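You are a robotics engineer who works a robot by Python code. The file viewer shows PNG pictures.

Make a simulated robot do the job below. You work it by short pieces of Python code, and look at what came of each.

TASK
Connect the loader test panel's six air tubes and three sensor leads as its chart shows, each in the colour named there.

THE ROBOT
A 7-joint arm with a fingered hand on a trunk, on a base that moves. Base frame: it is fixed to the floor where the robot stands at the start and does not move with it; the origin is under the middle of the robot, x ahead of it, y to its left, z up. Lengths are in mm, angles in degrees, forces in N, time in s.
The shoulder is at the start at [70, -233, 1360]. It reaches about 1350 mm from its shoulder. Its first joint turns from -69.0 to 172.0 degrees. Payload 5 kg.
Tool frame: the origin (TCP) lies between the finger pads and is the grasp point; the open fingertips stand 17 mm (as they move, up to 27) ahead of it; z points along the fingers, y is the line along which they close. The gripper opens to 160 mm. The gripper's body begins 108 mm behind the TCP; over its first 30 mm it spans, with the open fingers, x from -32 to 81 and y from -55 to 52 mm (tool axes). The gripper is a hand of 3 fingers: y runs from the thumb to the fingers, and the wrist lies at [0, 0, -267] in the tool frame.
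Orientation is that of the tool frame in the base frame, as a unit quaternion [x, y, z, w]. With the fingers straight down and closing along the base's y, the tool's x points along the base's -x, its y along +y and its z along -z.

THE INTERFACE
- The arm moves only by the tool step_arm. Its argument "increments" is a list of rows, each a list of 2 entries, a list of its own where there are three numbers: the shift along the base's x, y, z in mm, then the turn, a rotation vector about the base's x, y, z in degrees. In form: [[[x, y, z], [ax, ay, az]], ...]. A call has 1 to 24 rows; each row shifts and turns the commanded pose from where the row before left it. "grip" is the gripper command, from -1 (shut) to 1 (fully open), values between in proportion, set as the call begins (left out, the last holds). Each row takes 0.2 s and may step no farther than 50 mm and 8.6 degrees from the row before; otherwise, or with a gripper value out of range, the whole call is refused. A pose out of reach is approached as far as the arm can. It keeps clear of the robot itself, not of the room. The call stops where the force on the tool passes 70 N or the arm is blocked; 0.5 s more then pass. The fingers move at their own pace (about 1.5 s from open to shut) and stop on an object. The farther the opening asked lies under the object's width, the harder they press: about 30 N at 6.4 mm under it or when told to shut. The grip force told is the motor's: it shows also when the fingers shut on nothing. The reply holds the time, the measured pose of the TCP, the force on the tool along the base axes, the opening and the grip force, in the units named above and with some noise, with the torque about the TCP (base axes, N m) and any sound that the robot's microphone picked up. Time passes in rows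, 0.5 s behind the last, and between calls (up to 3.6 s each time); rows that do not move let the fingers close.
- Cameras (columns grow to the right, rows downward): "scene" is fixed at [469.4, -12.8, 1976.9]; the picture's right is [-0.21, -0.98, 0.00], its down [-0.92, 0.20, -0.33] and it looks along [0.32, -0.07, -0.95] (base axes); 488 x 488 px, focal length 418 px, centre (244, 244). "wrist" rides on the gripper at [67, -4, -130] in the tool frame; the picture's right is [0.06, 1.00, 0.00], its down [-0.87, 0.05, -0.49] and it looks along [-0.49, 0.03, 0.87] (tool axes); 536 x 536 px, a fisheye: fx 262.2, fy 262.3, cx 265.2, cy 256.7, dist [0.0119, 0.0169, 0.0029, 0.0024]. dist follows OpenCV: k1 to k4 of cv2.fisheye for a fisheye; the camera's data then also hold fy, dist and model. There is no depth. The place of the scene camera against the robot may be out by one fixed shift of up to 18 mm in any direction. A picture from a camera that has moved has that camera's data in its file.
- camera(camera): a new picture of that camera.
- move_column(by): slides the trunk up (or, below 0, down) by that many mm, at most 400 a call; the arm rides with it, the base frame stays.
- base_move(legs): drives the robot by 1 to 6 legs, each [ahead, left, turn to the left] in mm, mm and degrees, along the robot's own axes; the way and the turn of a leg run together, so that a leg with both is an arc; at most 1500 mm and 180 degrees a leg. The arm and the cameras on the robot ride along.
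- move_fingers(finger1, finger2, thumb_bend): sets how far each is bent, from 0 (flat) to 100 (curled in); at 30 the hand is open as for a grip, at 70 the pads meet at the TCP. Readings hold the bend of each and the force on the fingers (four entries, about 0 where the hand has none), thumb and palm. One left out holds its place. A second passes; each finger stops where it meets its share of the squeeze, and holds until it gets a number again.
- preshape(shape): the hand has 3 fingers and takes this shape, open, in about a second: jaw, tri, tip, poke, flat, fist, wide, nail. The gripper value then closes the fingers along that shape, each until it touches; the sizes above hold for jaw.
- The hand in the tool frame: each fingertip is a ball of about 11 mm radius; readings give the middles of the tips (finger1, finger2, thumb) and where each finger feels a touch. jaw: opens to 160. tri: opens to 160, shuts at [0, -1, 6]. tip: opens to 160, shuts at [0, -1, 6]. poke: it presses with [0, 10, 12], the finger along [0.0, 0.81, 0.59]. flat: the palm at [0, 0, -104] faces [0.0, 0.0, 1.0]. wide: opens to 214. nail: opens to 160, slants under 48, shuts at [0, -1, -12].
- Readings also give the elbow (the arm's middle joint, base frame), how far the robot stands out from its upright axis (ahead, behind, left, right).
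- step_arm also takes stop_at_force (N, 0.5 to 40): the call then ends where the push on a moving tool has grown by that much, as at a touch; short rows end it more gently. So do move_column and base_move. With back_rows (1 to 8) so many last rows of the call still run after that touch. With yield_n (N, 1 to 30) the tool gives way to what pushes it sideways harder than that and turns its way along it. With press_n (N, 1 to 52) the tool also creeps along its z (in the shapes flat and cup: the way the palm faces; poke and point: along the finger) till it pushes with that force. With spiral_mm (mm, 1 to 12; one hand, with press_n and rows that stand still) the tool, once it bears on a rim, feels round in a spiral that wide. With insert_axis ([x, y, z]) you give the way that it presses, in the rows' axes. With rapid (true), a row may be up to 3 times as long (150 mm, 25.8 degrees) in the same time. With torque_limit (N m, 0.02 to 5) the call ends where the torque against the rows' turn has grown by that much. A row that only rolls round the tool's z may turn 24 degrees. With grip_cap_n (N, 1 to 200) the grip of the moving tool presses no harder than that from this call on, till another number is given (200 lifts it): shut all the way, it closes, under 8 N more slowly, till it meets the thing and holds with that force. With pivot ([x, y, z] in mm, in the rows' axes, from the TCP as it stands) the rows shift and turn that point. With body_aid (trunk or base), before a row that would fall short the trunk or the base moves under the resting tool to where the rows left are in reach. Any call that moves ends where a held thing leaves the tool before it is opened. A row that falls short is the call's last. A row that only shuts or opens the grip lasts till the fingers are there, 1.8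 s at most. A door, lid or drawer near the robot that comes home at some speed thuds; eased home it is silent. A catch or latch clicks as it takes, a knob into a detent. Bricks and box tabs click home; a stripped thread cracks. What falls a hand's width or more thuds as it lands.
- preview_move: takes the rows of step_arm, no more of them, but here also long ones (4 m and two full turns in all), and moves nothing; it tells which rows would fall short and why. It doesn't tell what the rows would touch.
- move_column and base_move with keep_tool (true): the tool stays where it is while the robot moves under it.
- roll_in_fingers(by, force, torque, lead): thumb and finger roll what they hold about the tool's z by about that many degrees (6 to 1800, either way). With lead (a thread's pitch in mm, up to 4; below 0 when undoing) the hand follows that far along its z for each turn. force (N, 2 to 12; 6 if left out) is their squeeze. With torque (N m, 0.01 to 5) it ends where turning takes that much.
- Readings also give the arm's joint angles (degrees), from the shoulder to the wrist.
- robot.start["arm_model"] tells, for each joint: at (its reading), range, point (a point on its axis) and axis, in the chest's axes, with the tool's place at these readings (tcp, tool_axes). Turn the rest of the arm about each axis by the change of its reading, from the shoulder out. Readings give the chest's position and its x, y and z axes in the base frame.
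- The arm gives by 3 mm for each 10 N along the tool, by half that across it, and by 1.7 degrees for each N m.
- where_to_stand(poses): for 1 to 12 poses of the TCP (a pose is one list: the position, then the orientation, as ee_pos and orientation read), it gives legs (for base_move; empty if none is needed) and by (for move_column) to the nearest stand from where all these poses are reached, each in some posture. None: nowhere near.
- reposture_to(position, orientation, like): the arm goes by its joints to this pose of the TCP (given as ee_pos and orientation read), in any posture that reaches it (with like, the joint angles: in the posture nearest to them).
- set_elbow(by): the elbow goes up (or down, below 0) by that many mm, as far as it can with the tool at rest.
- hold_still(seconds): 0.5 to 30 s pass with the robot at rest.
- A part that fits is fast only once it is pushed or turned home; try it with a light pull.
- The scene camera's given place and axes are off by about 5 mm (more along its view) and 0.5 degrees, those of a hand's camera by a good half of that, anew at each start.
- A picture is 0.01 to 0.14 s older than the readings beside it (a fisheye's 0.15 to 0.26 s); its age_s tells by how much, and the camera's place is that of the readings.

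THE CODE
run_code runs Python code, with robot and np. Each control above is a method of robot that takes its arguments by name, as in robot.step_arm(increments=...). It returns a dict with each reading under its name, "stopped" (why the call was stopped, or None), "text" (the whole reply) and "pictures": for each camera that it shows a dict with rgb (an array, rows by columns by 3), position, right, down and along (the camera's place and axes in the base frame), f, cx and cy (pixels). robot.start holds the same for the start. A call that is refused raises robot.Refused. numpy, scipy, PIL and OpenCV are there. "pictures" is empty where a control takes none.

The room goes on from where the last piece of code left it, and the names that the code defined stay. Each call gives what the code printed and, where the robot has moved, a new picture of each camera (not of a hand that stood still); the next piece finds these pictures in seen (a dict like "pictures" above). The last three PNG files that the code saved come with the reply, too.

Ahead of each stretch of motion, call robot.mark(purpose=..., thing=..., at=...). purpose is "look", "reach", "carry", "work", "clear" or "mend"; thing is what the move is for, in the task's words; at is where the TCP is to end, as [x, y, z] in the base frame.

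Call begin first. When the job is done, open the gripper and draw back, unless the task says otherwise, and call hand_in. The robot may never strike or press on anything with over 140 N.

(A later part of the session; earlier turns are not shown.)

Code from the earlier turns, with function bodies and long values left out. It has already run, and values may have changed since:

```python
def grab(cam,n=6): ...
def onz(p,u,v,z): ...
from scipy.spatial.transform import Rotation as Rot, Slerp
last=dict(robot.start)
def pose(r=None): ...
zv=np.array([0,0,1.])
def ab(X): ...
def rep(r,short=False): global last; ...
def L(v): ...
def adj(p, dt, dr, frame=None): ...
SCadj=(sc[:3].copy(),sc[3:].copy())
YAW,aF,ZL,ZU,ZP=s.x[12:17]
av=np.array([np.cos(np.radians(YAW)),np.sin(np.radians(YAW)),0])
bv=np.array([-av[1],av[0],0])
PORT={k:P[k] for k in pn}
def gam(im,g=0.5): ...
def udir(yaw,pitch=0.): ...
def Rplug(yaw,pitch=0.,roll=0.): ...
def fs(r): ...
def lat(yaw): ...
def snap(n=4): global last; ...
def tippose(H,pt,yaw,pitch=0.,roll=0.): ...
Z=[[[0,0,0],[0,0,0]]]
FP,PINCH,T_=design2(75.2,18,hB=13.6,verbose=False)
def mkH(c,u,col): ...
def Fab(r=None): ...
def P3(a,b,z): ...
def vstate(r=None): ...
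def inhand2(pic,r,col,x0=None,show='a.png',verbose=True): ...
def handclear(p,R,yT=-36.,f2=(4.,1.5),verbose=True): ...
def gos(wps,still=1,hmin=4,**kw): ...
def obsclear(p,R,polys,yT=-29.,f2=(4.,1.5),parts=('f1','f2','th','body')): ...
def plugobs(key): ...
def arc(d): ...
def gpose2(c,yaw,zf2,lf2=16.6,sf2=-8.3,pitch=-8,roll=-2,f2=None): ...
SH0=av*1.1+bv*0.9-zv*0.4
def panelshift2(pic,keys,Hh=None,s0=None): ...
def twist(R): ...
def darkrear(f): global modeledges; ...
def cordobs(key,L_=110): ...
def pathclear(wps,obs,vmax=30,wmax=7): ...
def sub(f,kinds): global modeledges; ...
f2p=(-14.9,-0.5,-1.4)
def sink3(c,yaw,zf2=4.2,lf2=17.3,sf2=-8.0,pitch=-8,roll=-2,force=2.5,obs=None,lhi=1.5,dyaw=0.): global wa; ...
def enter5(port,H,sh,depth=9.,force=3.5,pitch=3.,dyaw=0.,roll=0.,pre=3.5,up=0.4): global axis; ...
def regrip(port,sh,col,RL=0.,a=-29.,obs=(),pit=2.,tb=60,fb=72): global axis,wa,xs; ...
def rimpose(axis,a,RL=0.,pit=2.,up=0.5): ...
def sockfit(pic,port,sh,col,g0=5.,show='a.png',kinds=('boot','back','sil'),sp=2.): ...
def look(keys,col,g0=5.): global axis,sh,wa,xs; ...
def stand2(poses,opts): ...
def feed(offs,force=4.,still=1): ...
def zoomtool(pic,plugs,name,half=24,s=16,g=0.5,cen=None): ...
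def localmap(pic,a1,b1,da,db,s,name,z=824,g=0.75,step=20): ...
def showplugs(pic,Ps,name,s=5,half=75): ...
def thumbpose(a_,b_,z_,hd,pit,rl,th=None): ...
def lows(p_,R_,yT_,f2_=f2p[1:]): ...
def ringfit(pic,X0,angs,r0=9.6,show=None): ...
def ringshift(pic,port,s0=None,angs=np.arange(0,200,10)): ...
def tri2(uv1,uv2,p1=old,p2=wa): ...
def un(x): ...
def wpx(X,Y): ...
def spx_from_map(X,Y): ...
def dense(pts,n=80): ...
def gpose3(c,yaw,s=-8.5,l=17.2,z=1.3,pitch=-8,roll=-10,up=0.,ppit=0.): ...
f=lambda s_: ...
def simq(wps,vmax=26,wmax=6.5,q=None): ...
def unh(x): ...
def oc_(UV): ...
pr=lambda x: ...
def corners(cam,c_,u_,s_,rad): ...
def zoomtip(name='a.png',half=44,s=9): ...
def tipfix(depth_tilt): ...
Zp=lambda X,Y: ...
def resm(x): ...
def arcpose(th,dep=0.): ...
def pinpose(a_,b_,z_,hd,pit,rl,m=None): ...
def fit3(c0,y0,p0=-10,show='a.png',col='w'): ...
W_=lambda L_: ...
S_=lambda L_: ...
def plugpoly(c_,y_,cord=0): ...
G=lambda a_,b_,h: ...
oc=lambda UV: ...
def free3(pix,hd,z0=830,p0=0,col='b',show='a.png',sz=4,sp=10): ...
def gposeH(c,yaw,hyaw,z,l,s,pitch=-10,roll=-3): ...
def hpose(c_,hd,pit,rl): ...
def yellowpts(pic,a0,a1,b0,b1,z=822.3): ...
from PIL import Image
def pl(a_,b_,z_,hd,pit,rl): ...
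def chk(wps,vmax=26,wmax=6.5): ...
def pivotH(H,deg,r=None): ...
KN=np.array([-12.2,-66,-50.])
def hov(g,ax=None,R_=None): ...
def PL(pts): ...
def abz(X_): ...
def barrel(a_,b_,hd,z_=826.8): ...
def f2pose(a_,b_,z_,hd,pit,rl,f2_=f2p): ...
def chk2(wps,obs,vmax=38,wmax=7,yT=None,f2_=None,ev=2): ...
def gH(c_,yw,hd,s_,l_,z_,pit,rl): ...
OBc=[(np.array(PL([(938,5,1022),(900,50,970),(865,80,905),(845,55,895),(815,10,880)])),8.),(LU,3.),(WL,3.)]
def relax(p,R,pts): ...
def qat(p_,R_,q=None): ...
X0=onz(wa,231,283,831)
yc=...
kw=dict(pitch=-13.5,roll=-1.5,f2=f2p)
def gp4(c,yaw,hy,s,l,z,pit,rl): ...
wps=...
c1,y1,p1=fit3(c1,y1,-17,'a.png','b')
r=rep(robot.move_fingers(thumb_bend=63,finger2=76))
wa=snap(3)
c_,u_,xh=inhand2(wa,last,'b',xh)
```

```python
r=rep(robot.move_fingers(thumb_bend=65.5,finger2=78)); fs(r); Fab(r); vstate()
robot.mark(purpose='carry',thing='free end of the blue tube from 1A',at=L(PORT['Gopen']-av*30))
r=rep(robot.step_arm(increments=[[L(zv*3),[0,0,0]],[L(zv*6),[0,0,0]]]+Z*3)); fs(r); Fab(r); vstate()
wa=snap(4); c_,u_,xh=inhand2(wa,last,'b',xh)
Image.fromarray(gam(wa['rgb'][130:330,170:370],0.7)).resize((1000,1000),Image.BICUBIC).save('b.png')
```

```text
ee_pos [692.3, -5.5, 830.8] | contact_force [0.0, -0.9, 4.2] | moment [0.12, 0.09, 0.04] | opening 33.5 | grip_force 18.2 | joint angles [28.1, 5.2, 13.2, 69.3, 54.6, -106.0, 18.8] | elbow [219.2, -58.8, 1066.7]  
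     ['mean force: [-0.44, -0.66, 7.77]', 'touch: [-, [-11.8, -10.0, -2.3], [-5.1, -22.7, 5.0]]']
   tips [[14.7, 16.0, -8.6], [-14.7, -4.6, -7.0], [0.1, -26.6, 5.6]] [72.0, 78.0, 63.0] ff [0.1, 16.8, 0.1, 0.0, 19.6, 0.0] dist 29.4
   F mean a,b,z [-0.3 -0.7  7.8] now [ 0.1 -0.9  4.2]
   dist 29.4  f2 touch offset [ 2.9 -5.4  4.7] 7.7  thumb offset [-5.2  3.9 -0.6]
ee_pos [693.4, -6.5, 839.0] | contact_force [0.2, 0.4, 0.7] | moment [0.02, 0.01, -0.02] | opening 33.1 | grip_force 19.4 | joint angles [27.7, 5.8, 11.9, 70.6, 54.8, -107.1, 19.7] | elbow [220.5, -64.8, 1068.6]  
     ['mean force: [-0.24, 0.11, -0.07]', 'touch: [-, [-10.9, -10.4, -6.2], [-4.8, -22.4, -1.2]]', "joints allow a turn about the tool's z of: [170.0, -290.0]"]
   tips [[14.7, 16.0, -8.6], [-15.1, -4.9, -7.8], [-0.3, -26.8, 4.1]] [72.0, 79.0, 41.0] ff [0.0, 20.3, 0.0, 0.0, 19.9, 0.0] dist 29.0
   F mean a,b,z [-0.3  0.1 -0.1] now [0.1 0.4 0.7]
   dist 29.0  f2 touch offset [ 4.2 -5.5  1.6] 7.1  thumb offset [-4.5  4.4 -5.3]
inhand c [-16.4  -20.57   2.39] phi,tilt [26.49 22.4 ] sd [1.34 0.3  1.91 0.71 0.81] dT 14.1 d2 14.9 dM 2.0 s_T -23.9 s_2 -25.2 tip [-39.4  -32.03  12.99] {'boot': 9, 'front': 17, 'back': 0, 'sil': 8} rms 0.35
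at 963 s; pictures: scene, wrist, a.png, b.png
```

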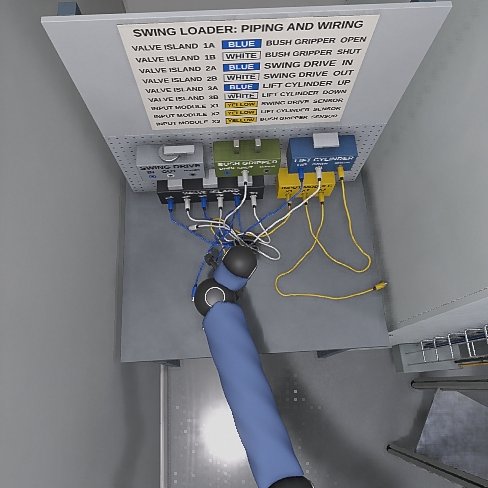

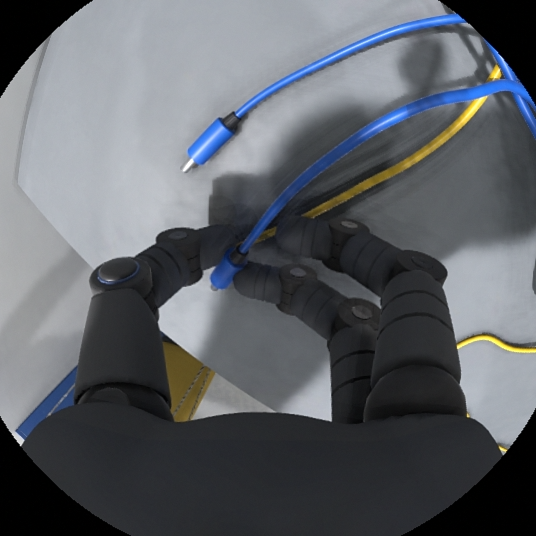

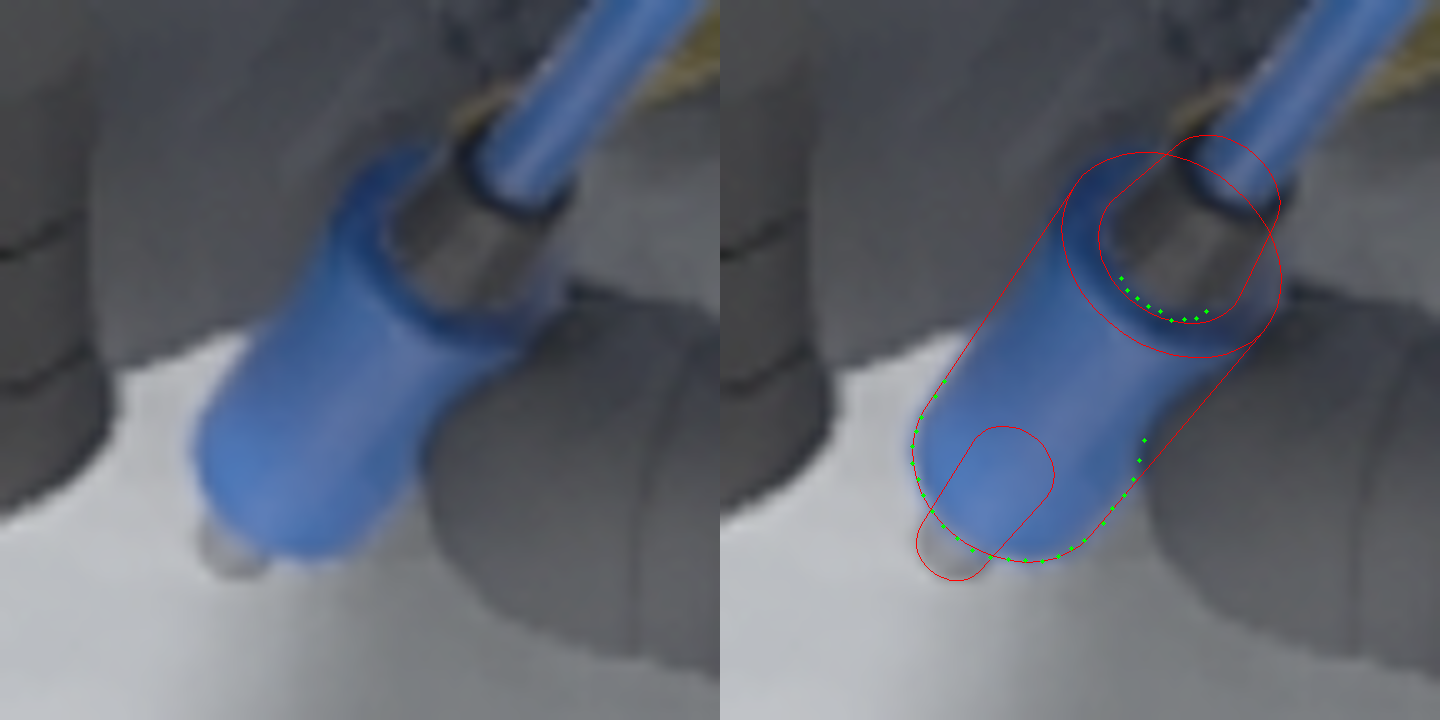

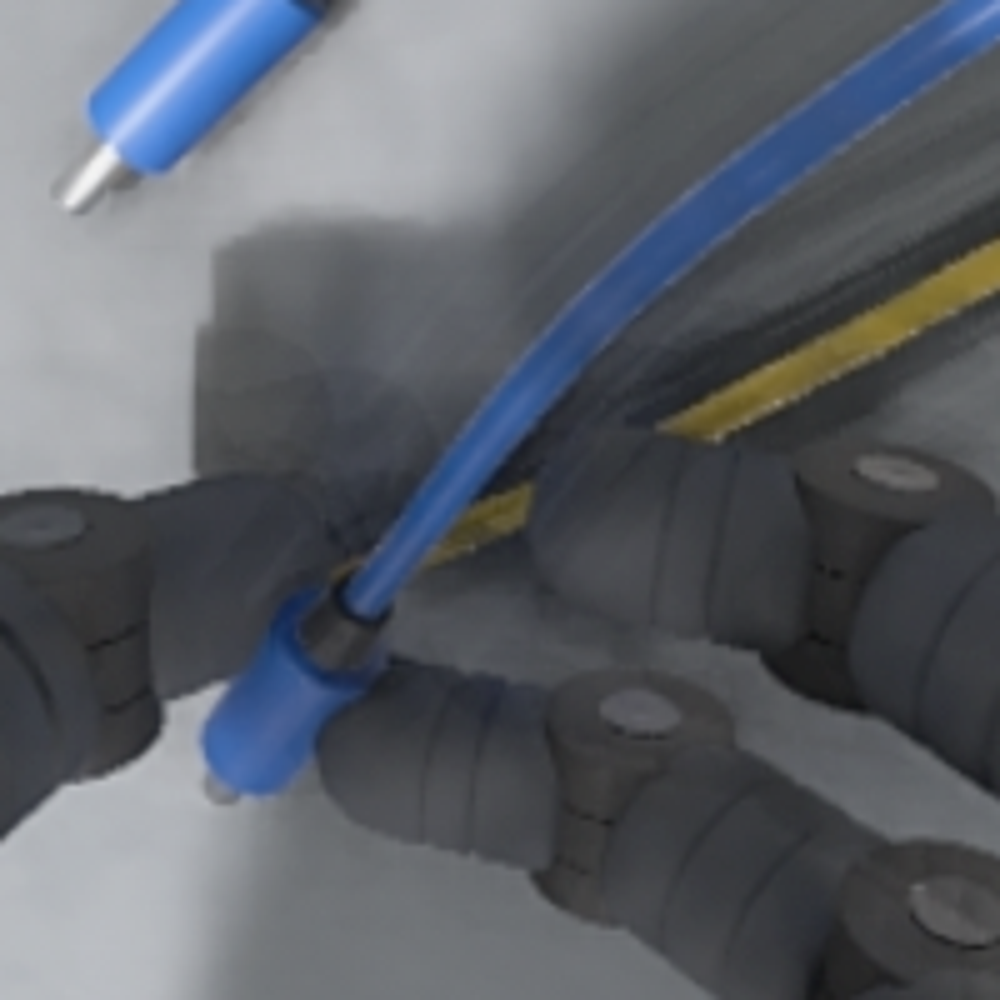

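```python
H=mkH(c_,u_,'b'); key='Gopen'; port=PORT[key]; col='b'; sh=SH0.copy(); axis=port+sh
print('SH0',SH0, abz(port))
p,R=pose(); Fw=R@H['F']; e=Rot.from_matrix(Fw).as_euler('ZYX',degrees=True); print('now',abz(p+R@H['c']),'hd',e[0]-YAW,'pit',-e[1],'roll',e[2])
print([np.round([ab(q_)[0],ab(q_)[1],q_[2]]) for q_ in OBc[0][0]] if isinstance(OBc,list) else OBc)
GT=([PORT['Gshut']-av*35,P3(915,12,1015),P3(895,35,975),P3(885,55,920),P3(875,50,880)],2.5)
obs=list(plugobs('Gshut'))+[GT]
for rl in (-34,-20,-8,0):
    pg,Rg=tippose(H,axis+av*14,YAW,0,rl); print(rl,qat(pg,Rg)[0].round(),handclear(pg,Rg,-30,(-4.9,-7.8)),obsclear(pg,Rg,obs,-33,(-4.9,-7.8)),'KN %.1f'%((axis-(pg+Rg@KN))@av))
```

```text
SH0 [ 1.22  0.73 -0.4 ] [ 974.3   51.4 1023.8]
now [659.6 104.6 840.6] hd 182.47673549173032 pit -17.824414445278226 roll -1.6815175821278177
[array([ 938.,    5., 1022.]), array([900.,  50., 970.]), array([865.,  80., 905.]), array([845.,  55., 895.]), array([815.,  10., 880.])]
   hand clear {'f1': 48.3, 'f2': 12.2, 'th': 8.5, 'body': 37.0}
-34 [ 73.  -5.  87.  29.  55.  38. 147.] 8.5 [9.0, 13.7, 20.0] KN 18.5
   hand clear {'f1': 48.3, 'f2': 12.2, 'th': 8.5, 'body': 39.9}
-20 [ 71.  -8.  77.  40.  60.  13. 151.] 8.5 [7.4, 12.2, 18.8] KN 18.5
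   hand clear {'f1': 48.3, 'f2': 12.2, 'th': 8.5, 'body': 44.3}
-8 [ 47.  25. -17.  55. -35. -87. -59.] 8.5 [9.3, 12.9, 17.3] KN 18.5
   hand clear {'f1': 48.3, 'f2': 12.2, 'th': 8.5, 'body': 45.7}
0 [ 44.  24.  -7.  59. -31. -86. -65.] 8.5 [7.7, 11.2, 15.4] KN 18.5
at 963 s; pictures: none, as the robot has not moved
```

```python
def path(rl): return [pl(680,100,875,195,-20,4),pl(715,80,925,232,-12,18),pl(765,55,975,275,-2,16),pl(825,45,1010,320,3,0),tippose(H,axis-av*45+zv*3,YAW-6,0,rl*0.9),tippose(H,axis-av*22,YAW,0,rl)]
for rl in (-30,-15):
    wps=path(rl); print(rl); chk2(wps,obs,vmax=26,wmax=6.5,ev=3)
    pg,Rg=tippose(H,axis+av*14,YAW,0,rl); qs,_=simq(wps+[(pg,Rg)]); print('end',qs[-1].round())
```

```text
-30
0 [685.  97. 839.] q [  28.    6.   13.   70.   55. -106.   19.] hc 203.3 [189.5, 182.1, 119.2]
3 [710.  96. 881.] q [  30.   10.    3.   70.   49. -109.   17.] hc 184.3 [180.6, 173.5, 88.7]
6 [727.  94. 908.] q [  32.   14.   -6.   69.   41. -112.   14.] hc 159.7 [161.9, 155.7, 75.8]
9 [742.  91. 929.] q [  34.   17.  -12.   69.   33. -112.    7.] hc 145.0 [154.1, 148.8, 79.7]
12 [757.  86. 950.] q [  35.   19.  -14.   69.   24. -112.   -3.] hc 137.3 [151.1, 144.8, 92.0]
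15 [772.  80. 967.] q [  35.   20.  -15.   71.   16. -111.  -13.] hc 135.9 [145.5, 139.7, 93.8]
18 [786.  75. 981.] q [  36.   21.  -15.   71.    8. -111.  -24.] hc 137.0 [144.7, 139.1, 93.3]
21 [801.  70. 993.] q [  37.   21.  -15.   71.   -0. -109.  -35.] hc 133.0 [134.8, 127.8, 81.7]
24 [ 820.   66. 1002.] q [  39.   22.  -17.   69.   -9. -108.  -46.] hc 125.0 [114.6, 107.6, 65.1]
27 [ 844.   64. 1010.] q [  43.   23.  -23.   63.  -16. -107.  -53.] hc 100.3 [87.8, 80.3, 48.6]
30 [ 880.   62. 1014.] q [  48.   25.  -32.   56.  -24. -103.  -60.] hc 70.5 [48.1, 42.1, 23.2]
32 [ 903.   56. 1011.] q [ 50.  26. -37.  54. -26. -99. -62.] hc 45.8 [26.8, 24.0, 11.5]
end [ 55.  25. -41.  45. -25. -93. -63.]
-15
0 [685.  97. 839.] q [  28.    6.   13.   70.   55. -106.   19.] hc 203.3 [189.5, 182.1, 119.2]
3 [710.  96. 881.] q [  30.   10.    3.   70.   49. -109.   17.] hc 184.4 [180.7, 173.6, 88.8]
6 [727.  94. 908.] q [  32.   14.   -6.   69.   41. -112.   14.] hc 159.8 [162.0, 155.8, 75.9]
9 [742.  91. 929.] q [  34.   17.  -12.   69.   33. -112.    8.] hc 145.1 [154.1, 148.8, 79.6]
12 [757.  86. 949.] q [  35.   19.  -14.   69.   24. -112.   -2.] hc 137.4 [151.3, 145.0, 92.0]
15 [772.  80. 967.] q [  35.   20.  -15.   71.   16. -111.  -13.] hc 135.9 [145.5, 139.7, 93.8]
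18 [786.  75. 981.] q [  36.   21.  -15.   71.    8. -111.  -24.] hc 137.4 [144.8, 139.3, 93.6]
21 [800.  70. 992.] q [  37.   21.  -15.   71.   -0. -110.  -35.] hc 133.5 [135.8, 128.8, 82.3]
24 [ 820.   66. 1002.] q [  38.   22.  -16.   70.   -8. -107.  -46.] hc 128.1 [114.7, 107.8, 65.2]
27 [ 850.   66. 1012.] q [  40.   23.  -17.   67.  -17. -104.  -56.] hc 101.0 [81.0, 73.6, 41.5]
30 [ 894.   61. 1014.] q [ 43.  25. -20.  63. -24. -96. -65.] hc 55.2 [35.4, 31.2, 11.9]
31 [ 903.   59. 1012.] q [ 44.  26. -21.  62. -25. -95. -66.] hc 45.8 [28.2, 24.8, 9.2]
end [ 49.  26. -24.  54. -24. -90. -67.]
at 963 s; pictures: none, as the robot has not moved
```

```python
wps=path(-20)
r=gos(wps[:3],still=2,vmax=26,wmax=6.5); fs(r); Fab(r); vstate()
wa=snap(4); c_,u_,xh=inhand2(wa,last,'b',xh)
Image.fromarray(gam(wa['rgb'],0.8)).resize((1072,1072),Image.LANCZOS).save('b.png')
sc=adj(grab('scene',3),*SCadj); Image.fromarray(gam(sc['rgb'][140:330,130:320],0.8)).resize((950,950),Image.BICUBIC).save('c.png')
```

```text
sim end q [  35.   20.  -15.   71.   15. -111.  -15.] min margin 3 min clear 139 rows 17
   hand clear start 203 min 135 end 136
ee_pos [777.9, -35.9, 968.4] | contact_force [0.1, -0.1, -0.1] | moment [-0.03, 0.01, 0.01] | opening 33.0 | grip_force 20.4 | joint angles [35.3, 19.8, -14.4, 72.0, 13.3, -111.4, -13.2] | elbow [303.2, -155.3, 1130.7]  
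     ['mean force: [0.17, -0.41, -0.36]', 'touch: [-, [-10.7, -11.0, -6.0], [-5.2, -22.1, -1.0]]', "joints allow a turn about the tool's z of: [210.0, -200.0]"]
   tips [[14.7, 16.0, -8.6], [-15.1, -4.9, -7.8], [-0.3, -26.8, 4.1]] [72.0, 79.0, 41.0] ff [0.0, 20.4, 0.0, 0.1, 20.2, 0.0] dist 29.0
   F mean a,b,z [ 0.2 -0.4 -0.4] now [ 0.1 -0.1 -0.1]
   dist 29.0  f2 touch offset [ 4.4 -6.1  1.8] 7.7  thumb offset [-4.9  4.7 -5.1]
inhand c [-16.04 -20.74   1.89] phi,tilt [27.43 21.15] sd [1.25 0.27 1.78 0.52 0.8 ] dT 14.0 d2 14.9 dM 1.7 s_T -23.4 s_2 -24.9 tip [-39.05 -32.69  11.92] {'boot': 11, 'front': 17, 'back': 0, 'sil': 8} rms 0.32
at 968 s; pictures: scene, wrist, a.png, b.png, c.png
```

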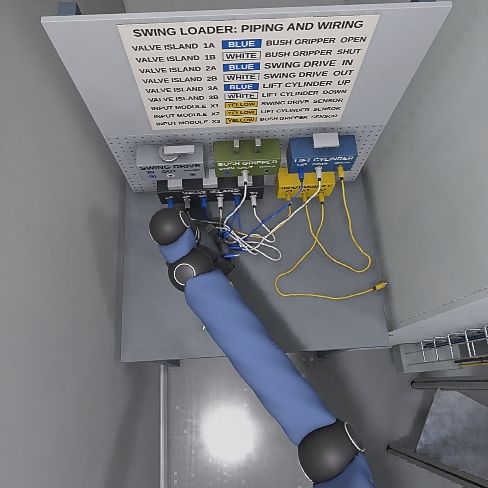

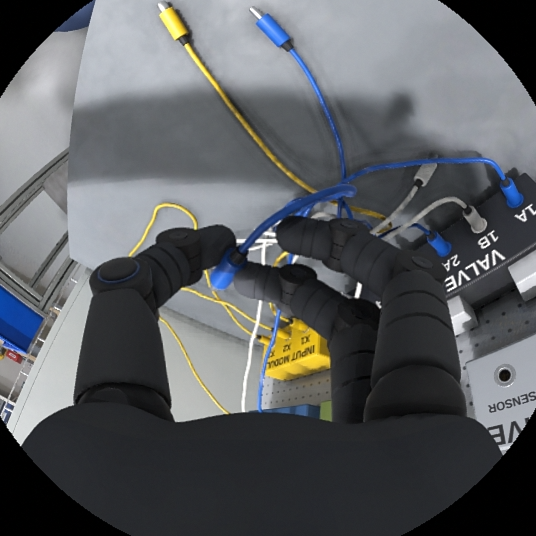

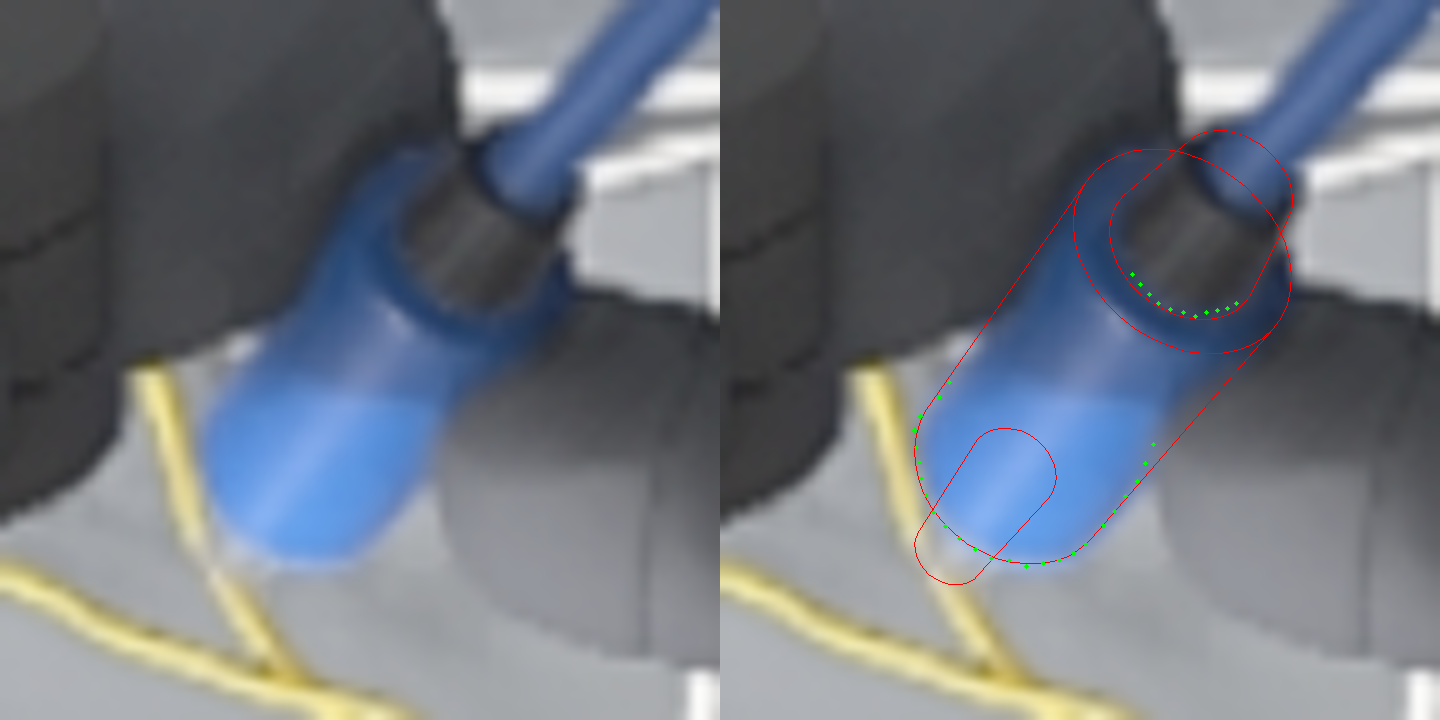

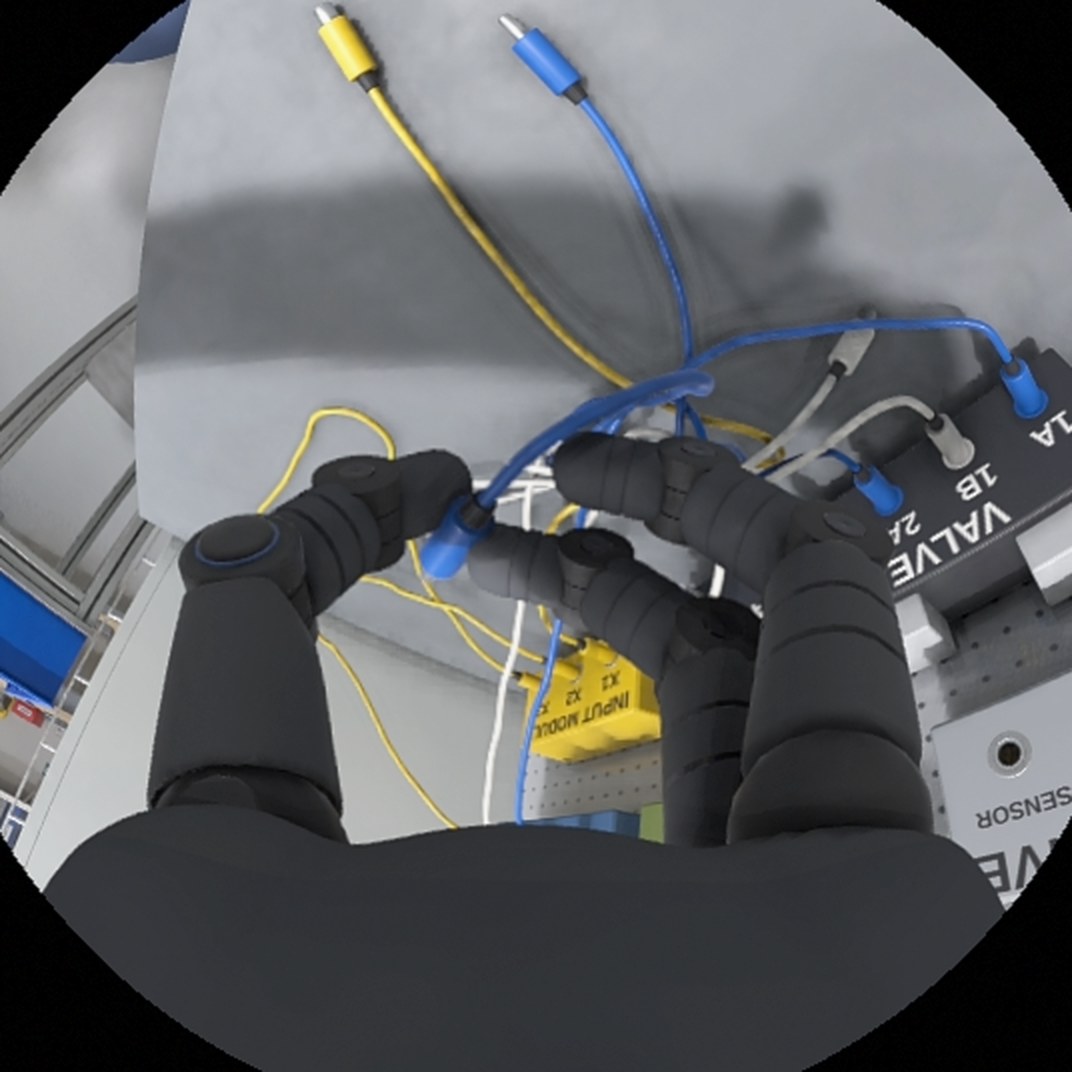

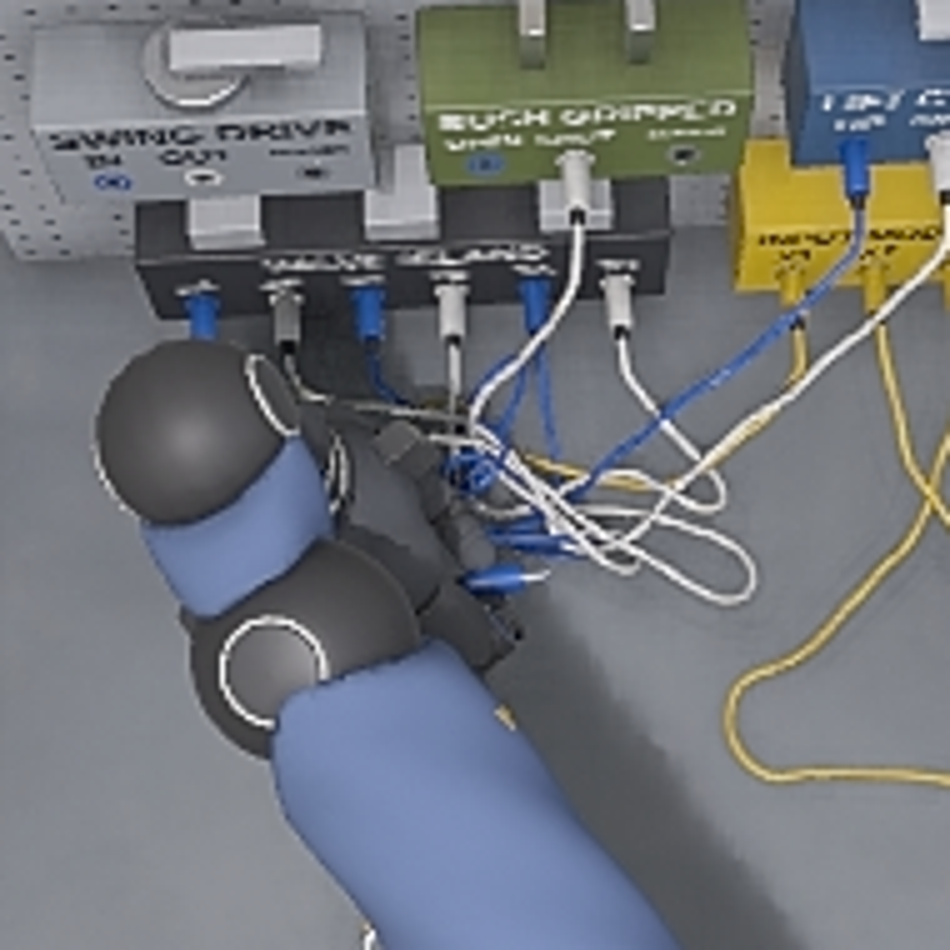

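```python
H=mkH(c_,u_,'b'); wps=path(-20)
r=gos(wps[3:],still=3,vmax=26,wmax=6.5); fs(r); Fab(r); vstate()
wa=snap(4); c_,u_,xh=inhand2(wa,last,'b',xh); H=mkH(c_,u_,'b')
sh=panelshift2(wa,['Gopen','SS','GS','Sout'],s0=SH0); axis=port+sh
def tipoff():
    p,R=pose(); w_=p+R@H['tip']-axis; uw=R@H['u']
    print('   tip rel. axis a,b,z',np.round([w_@av,w_@bv,w_[2]],1),'yaw %.1f pitch %.1f'%(np.degrees(np.arctan2(uw@bv,uw@av)),np.degrees(np.arcsin(uw[2]))),'KN %.1f'%((axis-(p+R@KN))@av)); return np.array([w_@av,w_@bv,w_[2]])
tipoff()
Image.fromarray(gam(wa['rgb'],0.8)).resize((1072,1072),Image.LANCZOS).save('b.png')
```

```text
sim end q [ 46.  26. -25.  58. -27. -96. -65.] min margin 4 min clear 98 rows 17
   hand clear start 134 min 46 end 46
ee_pos [901.2, -76.4, 1012.6] | contact_force [-0.3, 0.4, 0.4] | moment [-0.02, 0.03, -0.01] | opening 32.7 | grip_force 19.9 | joint angles [45.9, 25.7, -24.3, 59.9, -28.4, -97.3, -63.6] | elbow [372.4, -181.5, 1211.8]  
     ['mean force: [0.31, 0.3, -0.52]', 'touch: [-, [-11.1, -10.4, -5.6], [-4.9, -21.7, -0.9]]', "joints allow a turn about the tool's z of: [360.0, -170.0]"]
   tips [[14.7, 16.0, -8.6], [-15.1, -4.9, -7.8], [-0.3, -26.8, 4.1]] [72.0, 79.0, 41.0] ff [0.0, 20.7, 0.0, 0.0, 20.4, 0.0] dist 29.0
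   F mean a,b,z [ 0.3  0.3 -0.5] now [-0.4  0.4  0.4]
   dist 29.0  f2 touch offset [ 4.  -5.5  2.2] 7.1  thumb offset [-4.6  5.1 -5. ]
inhand c [-15.78 -20.41   1.33] phi,tilt [26.96 20.9 ] sd [1.27 0.25 1.81 0.53 0.83] dT 14.3 d2 14.7 dM 1.2 s_T -23.0 s_2 -24.2 tip [-38.92 -32.18  11.25] {'boot': 11, 'front': 17, 'back': 2, 'sil': 9} rms 0.36
      Gopen [-1.   0.5] cost 0.02 vis 0.93
      SS [-0.8  0.2] cost 0.02 vis 1.00
      GS [-0.9  0.9] cost 0.04 vis 1.00
   panel shift a,b,z [1.  0.  0.1] cost 3.4
   tip rel. axis a,b,z [-22.8   0.9  -0.3] yaw 0.7 pitch 0.1 KN 52.6
at 972 s; pictures: scene, wrist, a.png, b.png
```

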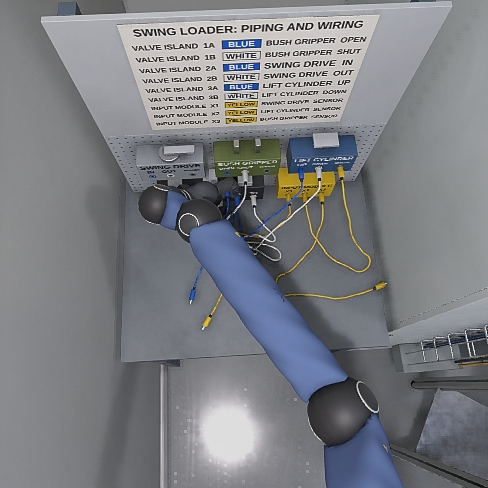

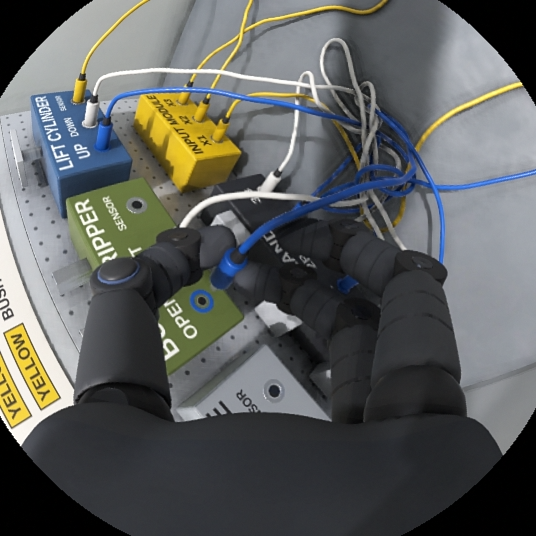

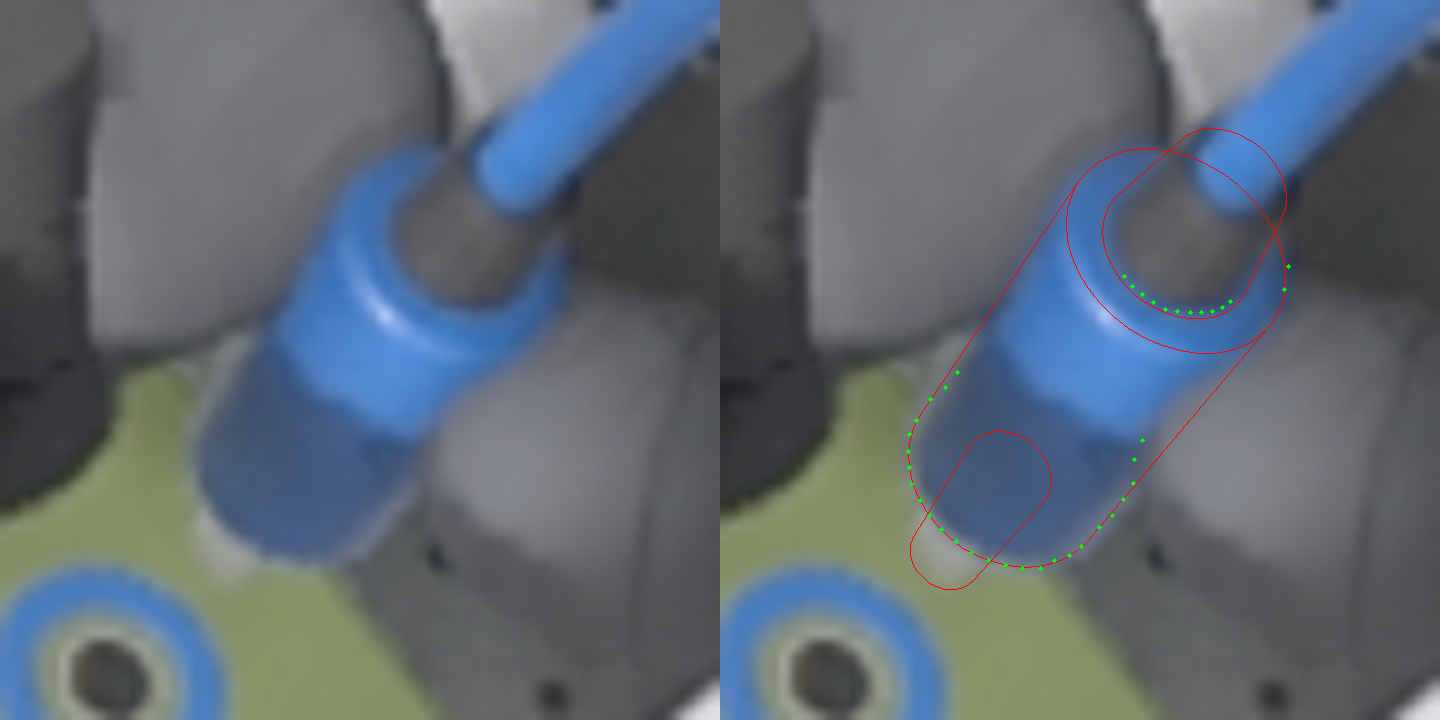

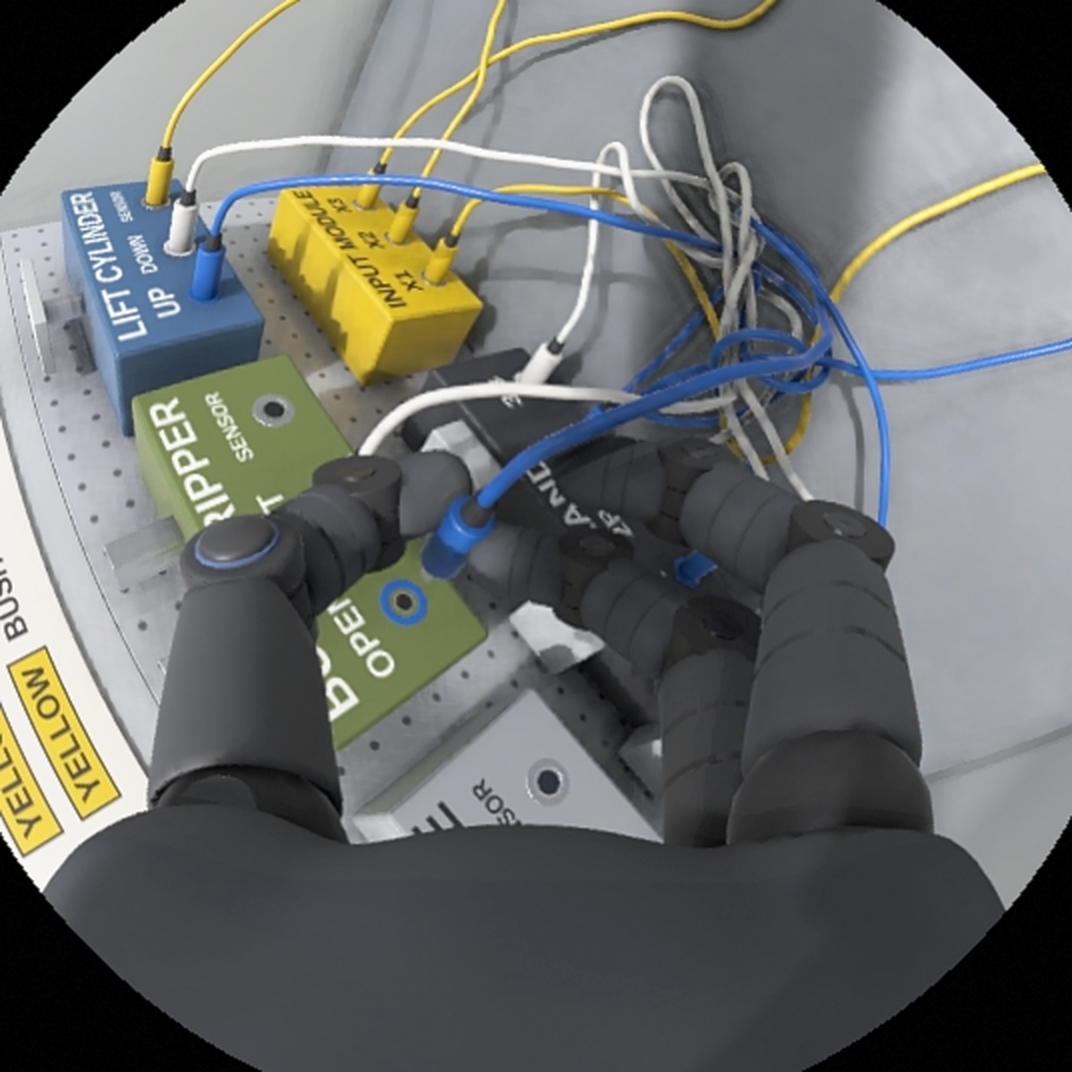

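```python
o=tipoff(); p,R=pose()
d=av*(-4-o[0])-bv*o[1]-zv*(o[2]-0.2)
r=rep(robot.step_arm(increments=[[L(d*w),[0,0,0]] for w in (0.3,0.35,0.25,0.1)]+Z*3)); Fab(r)
wa=snap(4); c_,u_,xh=inhand2(wa,last,'b',xh,show='b.png'); H=mkH(c_,u_,'b')
sh=panelshift2(wa,['Gopen','SS','GS'],s0=SH0); axis=port+sh; o=tipoff(); zoomtip('a.png')
```

```text
tip rel. axis a,b,z [-22.8   0.9  -0.3] yaw 0.7 pitch 0.1 KN 52.6
ee_pos [920.5, -80.0, 1012.9] | contact_force [-0.2, 0.3, 0.0] | moment [-0.01, 0.01, 0.01] | opening 32.7 | grip_force 20.1 | joint angles [48.2, 25.7, -26.0, 56.0, -28.1, -95.0, -63.8] | elbow [384.9, -172.2, 1226.1]  
     ['mean force: [0.12, -0.05, -0.02]', 'touch: [-, [-11.3, -10.9, -6.6], [-5.3, -22.5, -1.4]]', "joints allow a turn about the tool's z of: [360.0, -170.0]"]
   F mean a,b,z [ 0.1 -0.  -0. ] now [-0.2  0.3  0. ]
inhand c [-14.72 -20.1    0.01] phi,tilt [26.35 22.09] sd [1.19 0.24 1.71 0.53 0.81] dT 14.5 d2 14.6 dM 1.0 s_T -21.5 s_2 -22.7 tip [-37.8  -31.54  10.47] {'boot': 11, 'front': 12, 'back': 2, 'sil': 9} rms 0.40
      SS [0.7 0. ] cost 0.03 vis 1.00
      GS [0.6 0.3] cost 0.05 vis 1.00
   panel shift a,b,z [ 1.   1.5 -0.2] cost 0.8
   tip rel. axis a,b,z [-5.7 -0.2  0.5] yaw 0.6 pitch -1.1 KN 34.1
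at 973 s; pictures: scene, wrist, b.png, a.png
```

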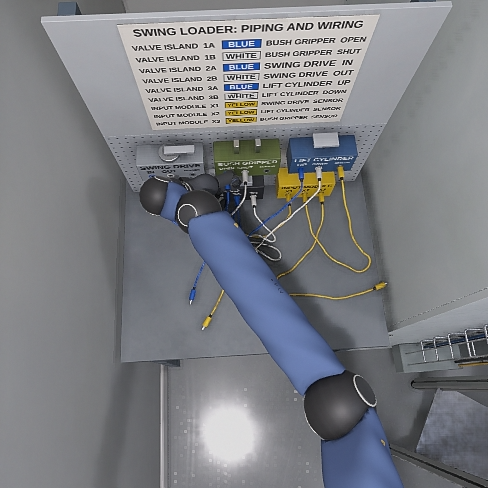

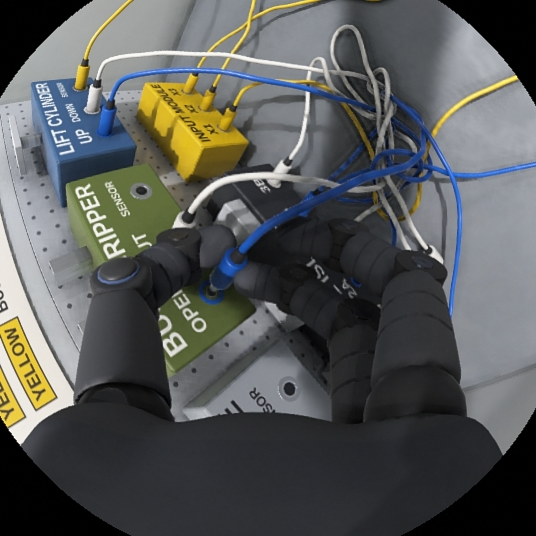

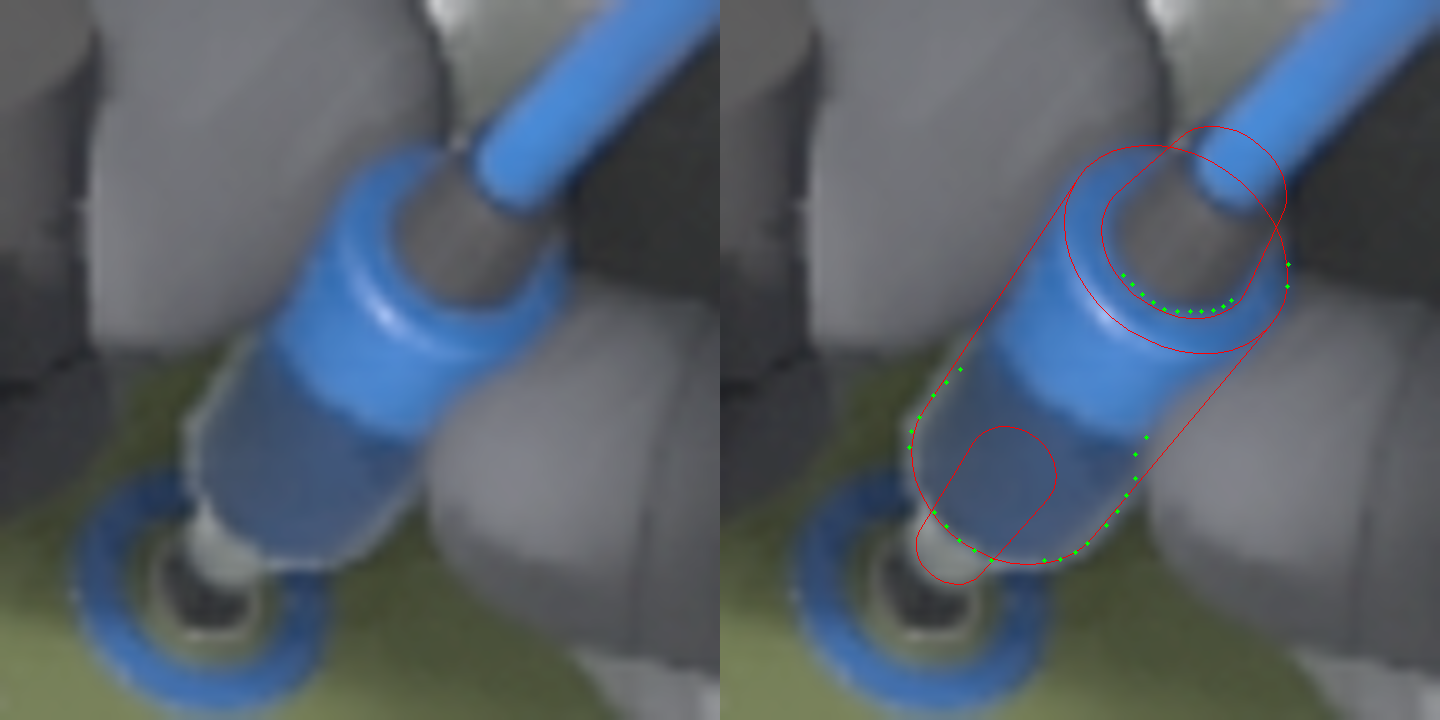

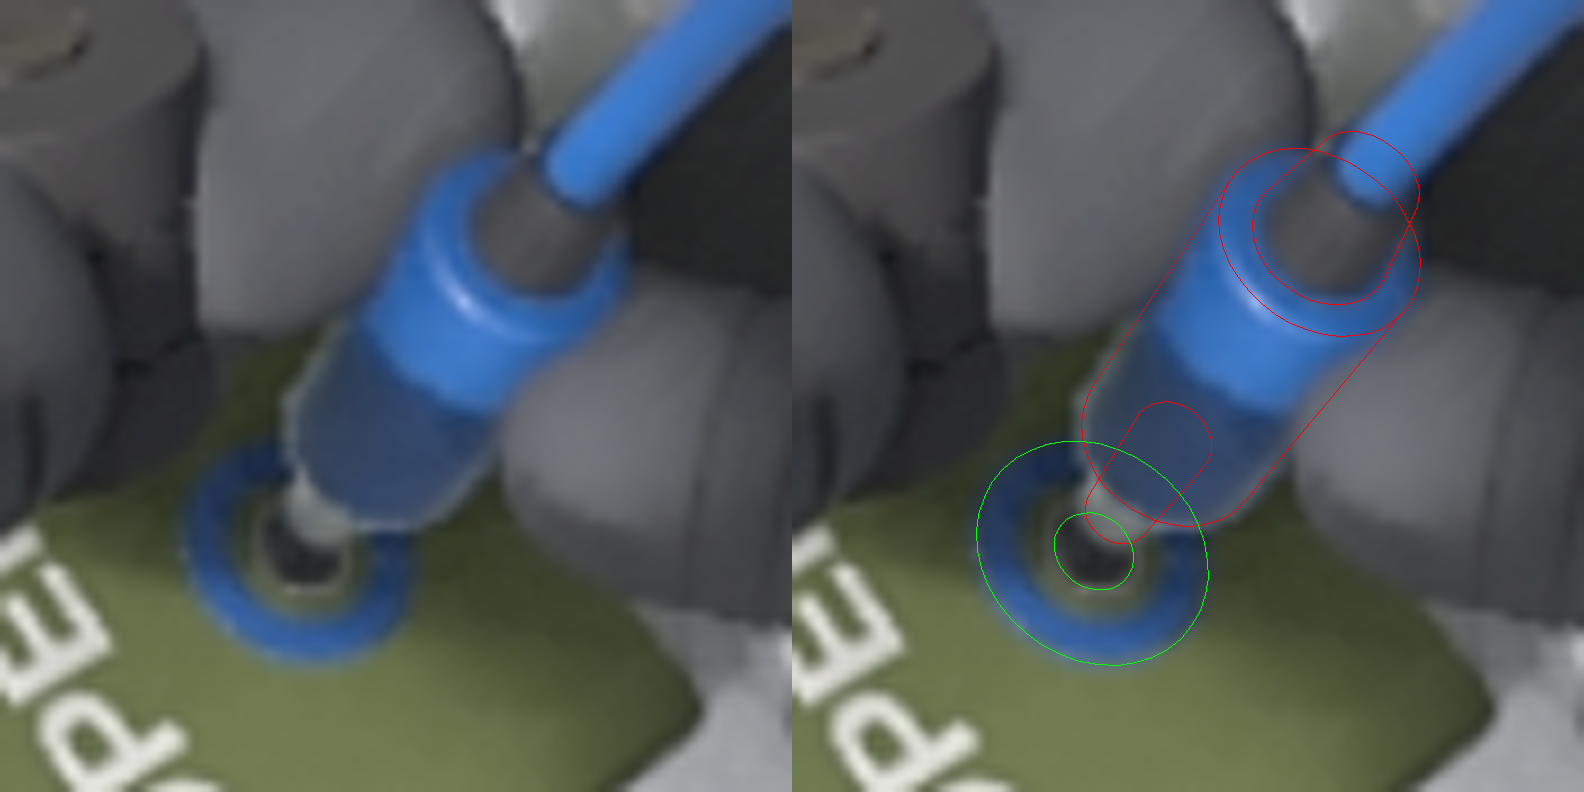

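```python
robot.mark(purpose='work',thing='blue tube fitting into BUSH GRIPPER OPEN',at=L(pose()[0]+av*19))
r=feed([(3,0.3,-0.1,0),(5.5,0.5,-0.1,0),(8,0.5,-0.1,0),(10.5,0.5,-0.1,0),(13,0.5,-0.1,0)],force=5,still=2)
wa=snap(3); sh=panelshift2(wa,['SS','GS'],s0=SH0); axis=port+sh; o=tipoff(); zoomtip('a.png')
```

```text
hand clear {'f1': 53.0, 'f2': 16.7, 'th': 14.1, 'body': 42.5}
   link 19.9
ee_pos [931.1, -79.3, 1011.4] | contact_force [-2.4, -0.4, -0.5] | moment [-0.01, -0.02, -0.04] | opening 32.4 | grip_force 20.8 | joint angles [49.6, 25.5, -27.6, 53.4, -24.2, -93.4, -67.0] | elbow [392.9, -169.0, 1236.0]  
     ['mean force: [-2.59, 0.16, -0.9]', 'touch: [-, [-10.2, -10.4, -5.8], [-4.6, -20.6, 0.0]]', "joints allow a turn about the tool's z of: [350.0, -170.0]"]
   tips [[14.7, 16.0, -8.6], [-15.1, -4.9, -7.8], [-0.5, -26.2, 3.9]] [72.0, 78.0, 41.0] ff [0.0, 20.6, 0.0, 0.0, 21.5, 0.0] dist 28.4
   F mean a,b,z [-2.6 -0.2 -0.9] now [-2.3 -0.7 -0.5]
   dist 28.4  f2 touch offset [ 4.9 -5.5  2. ] 7.6  thumb offset [-4.1  5.6 -3.9]
      SS [0.8 0.4] cost 0.08 vis 1.00
      GS [1.9 0.8] cost 0.04 vis 1.00
   panel shift a,b,z [ 1.9  2.  -0.3] cost 1.4
   tip rel. axis a,b,z [ 6.4 -0.   0.4] yaw 0.5 pitch -1.1 KN 22.1
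at 975 s; pictures: scene, wrist, a.png
```

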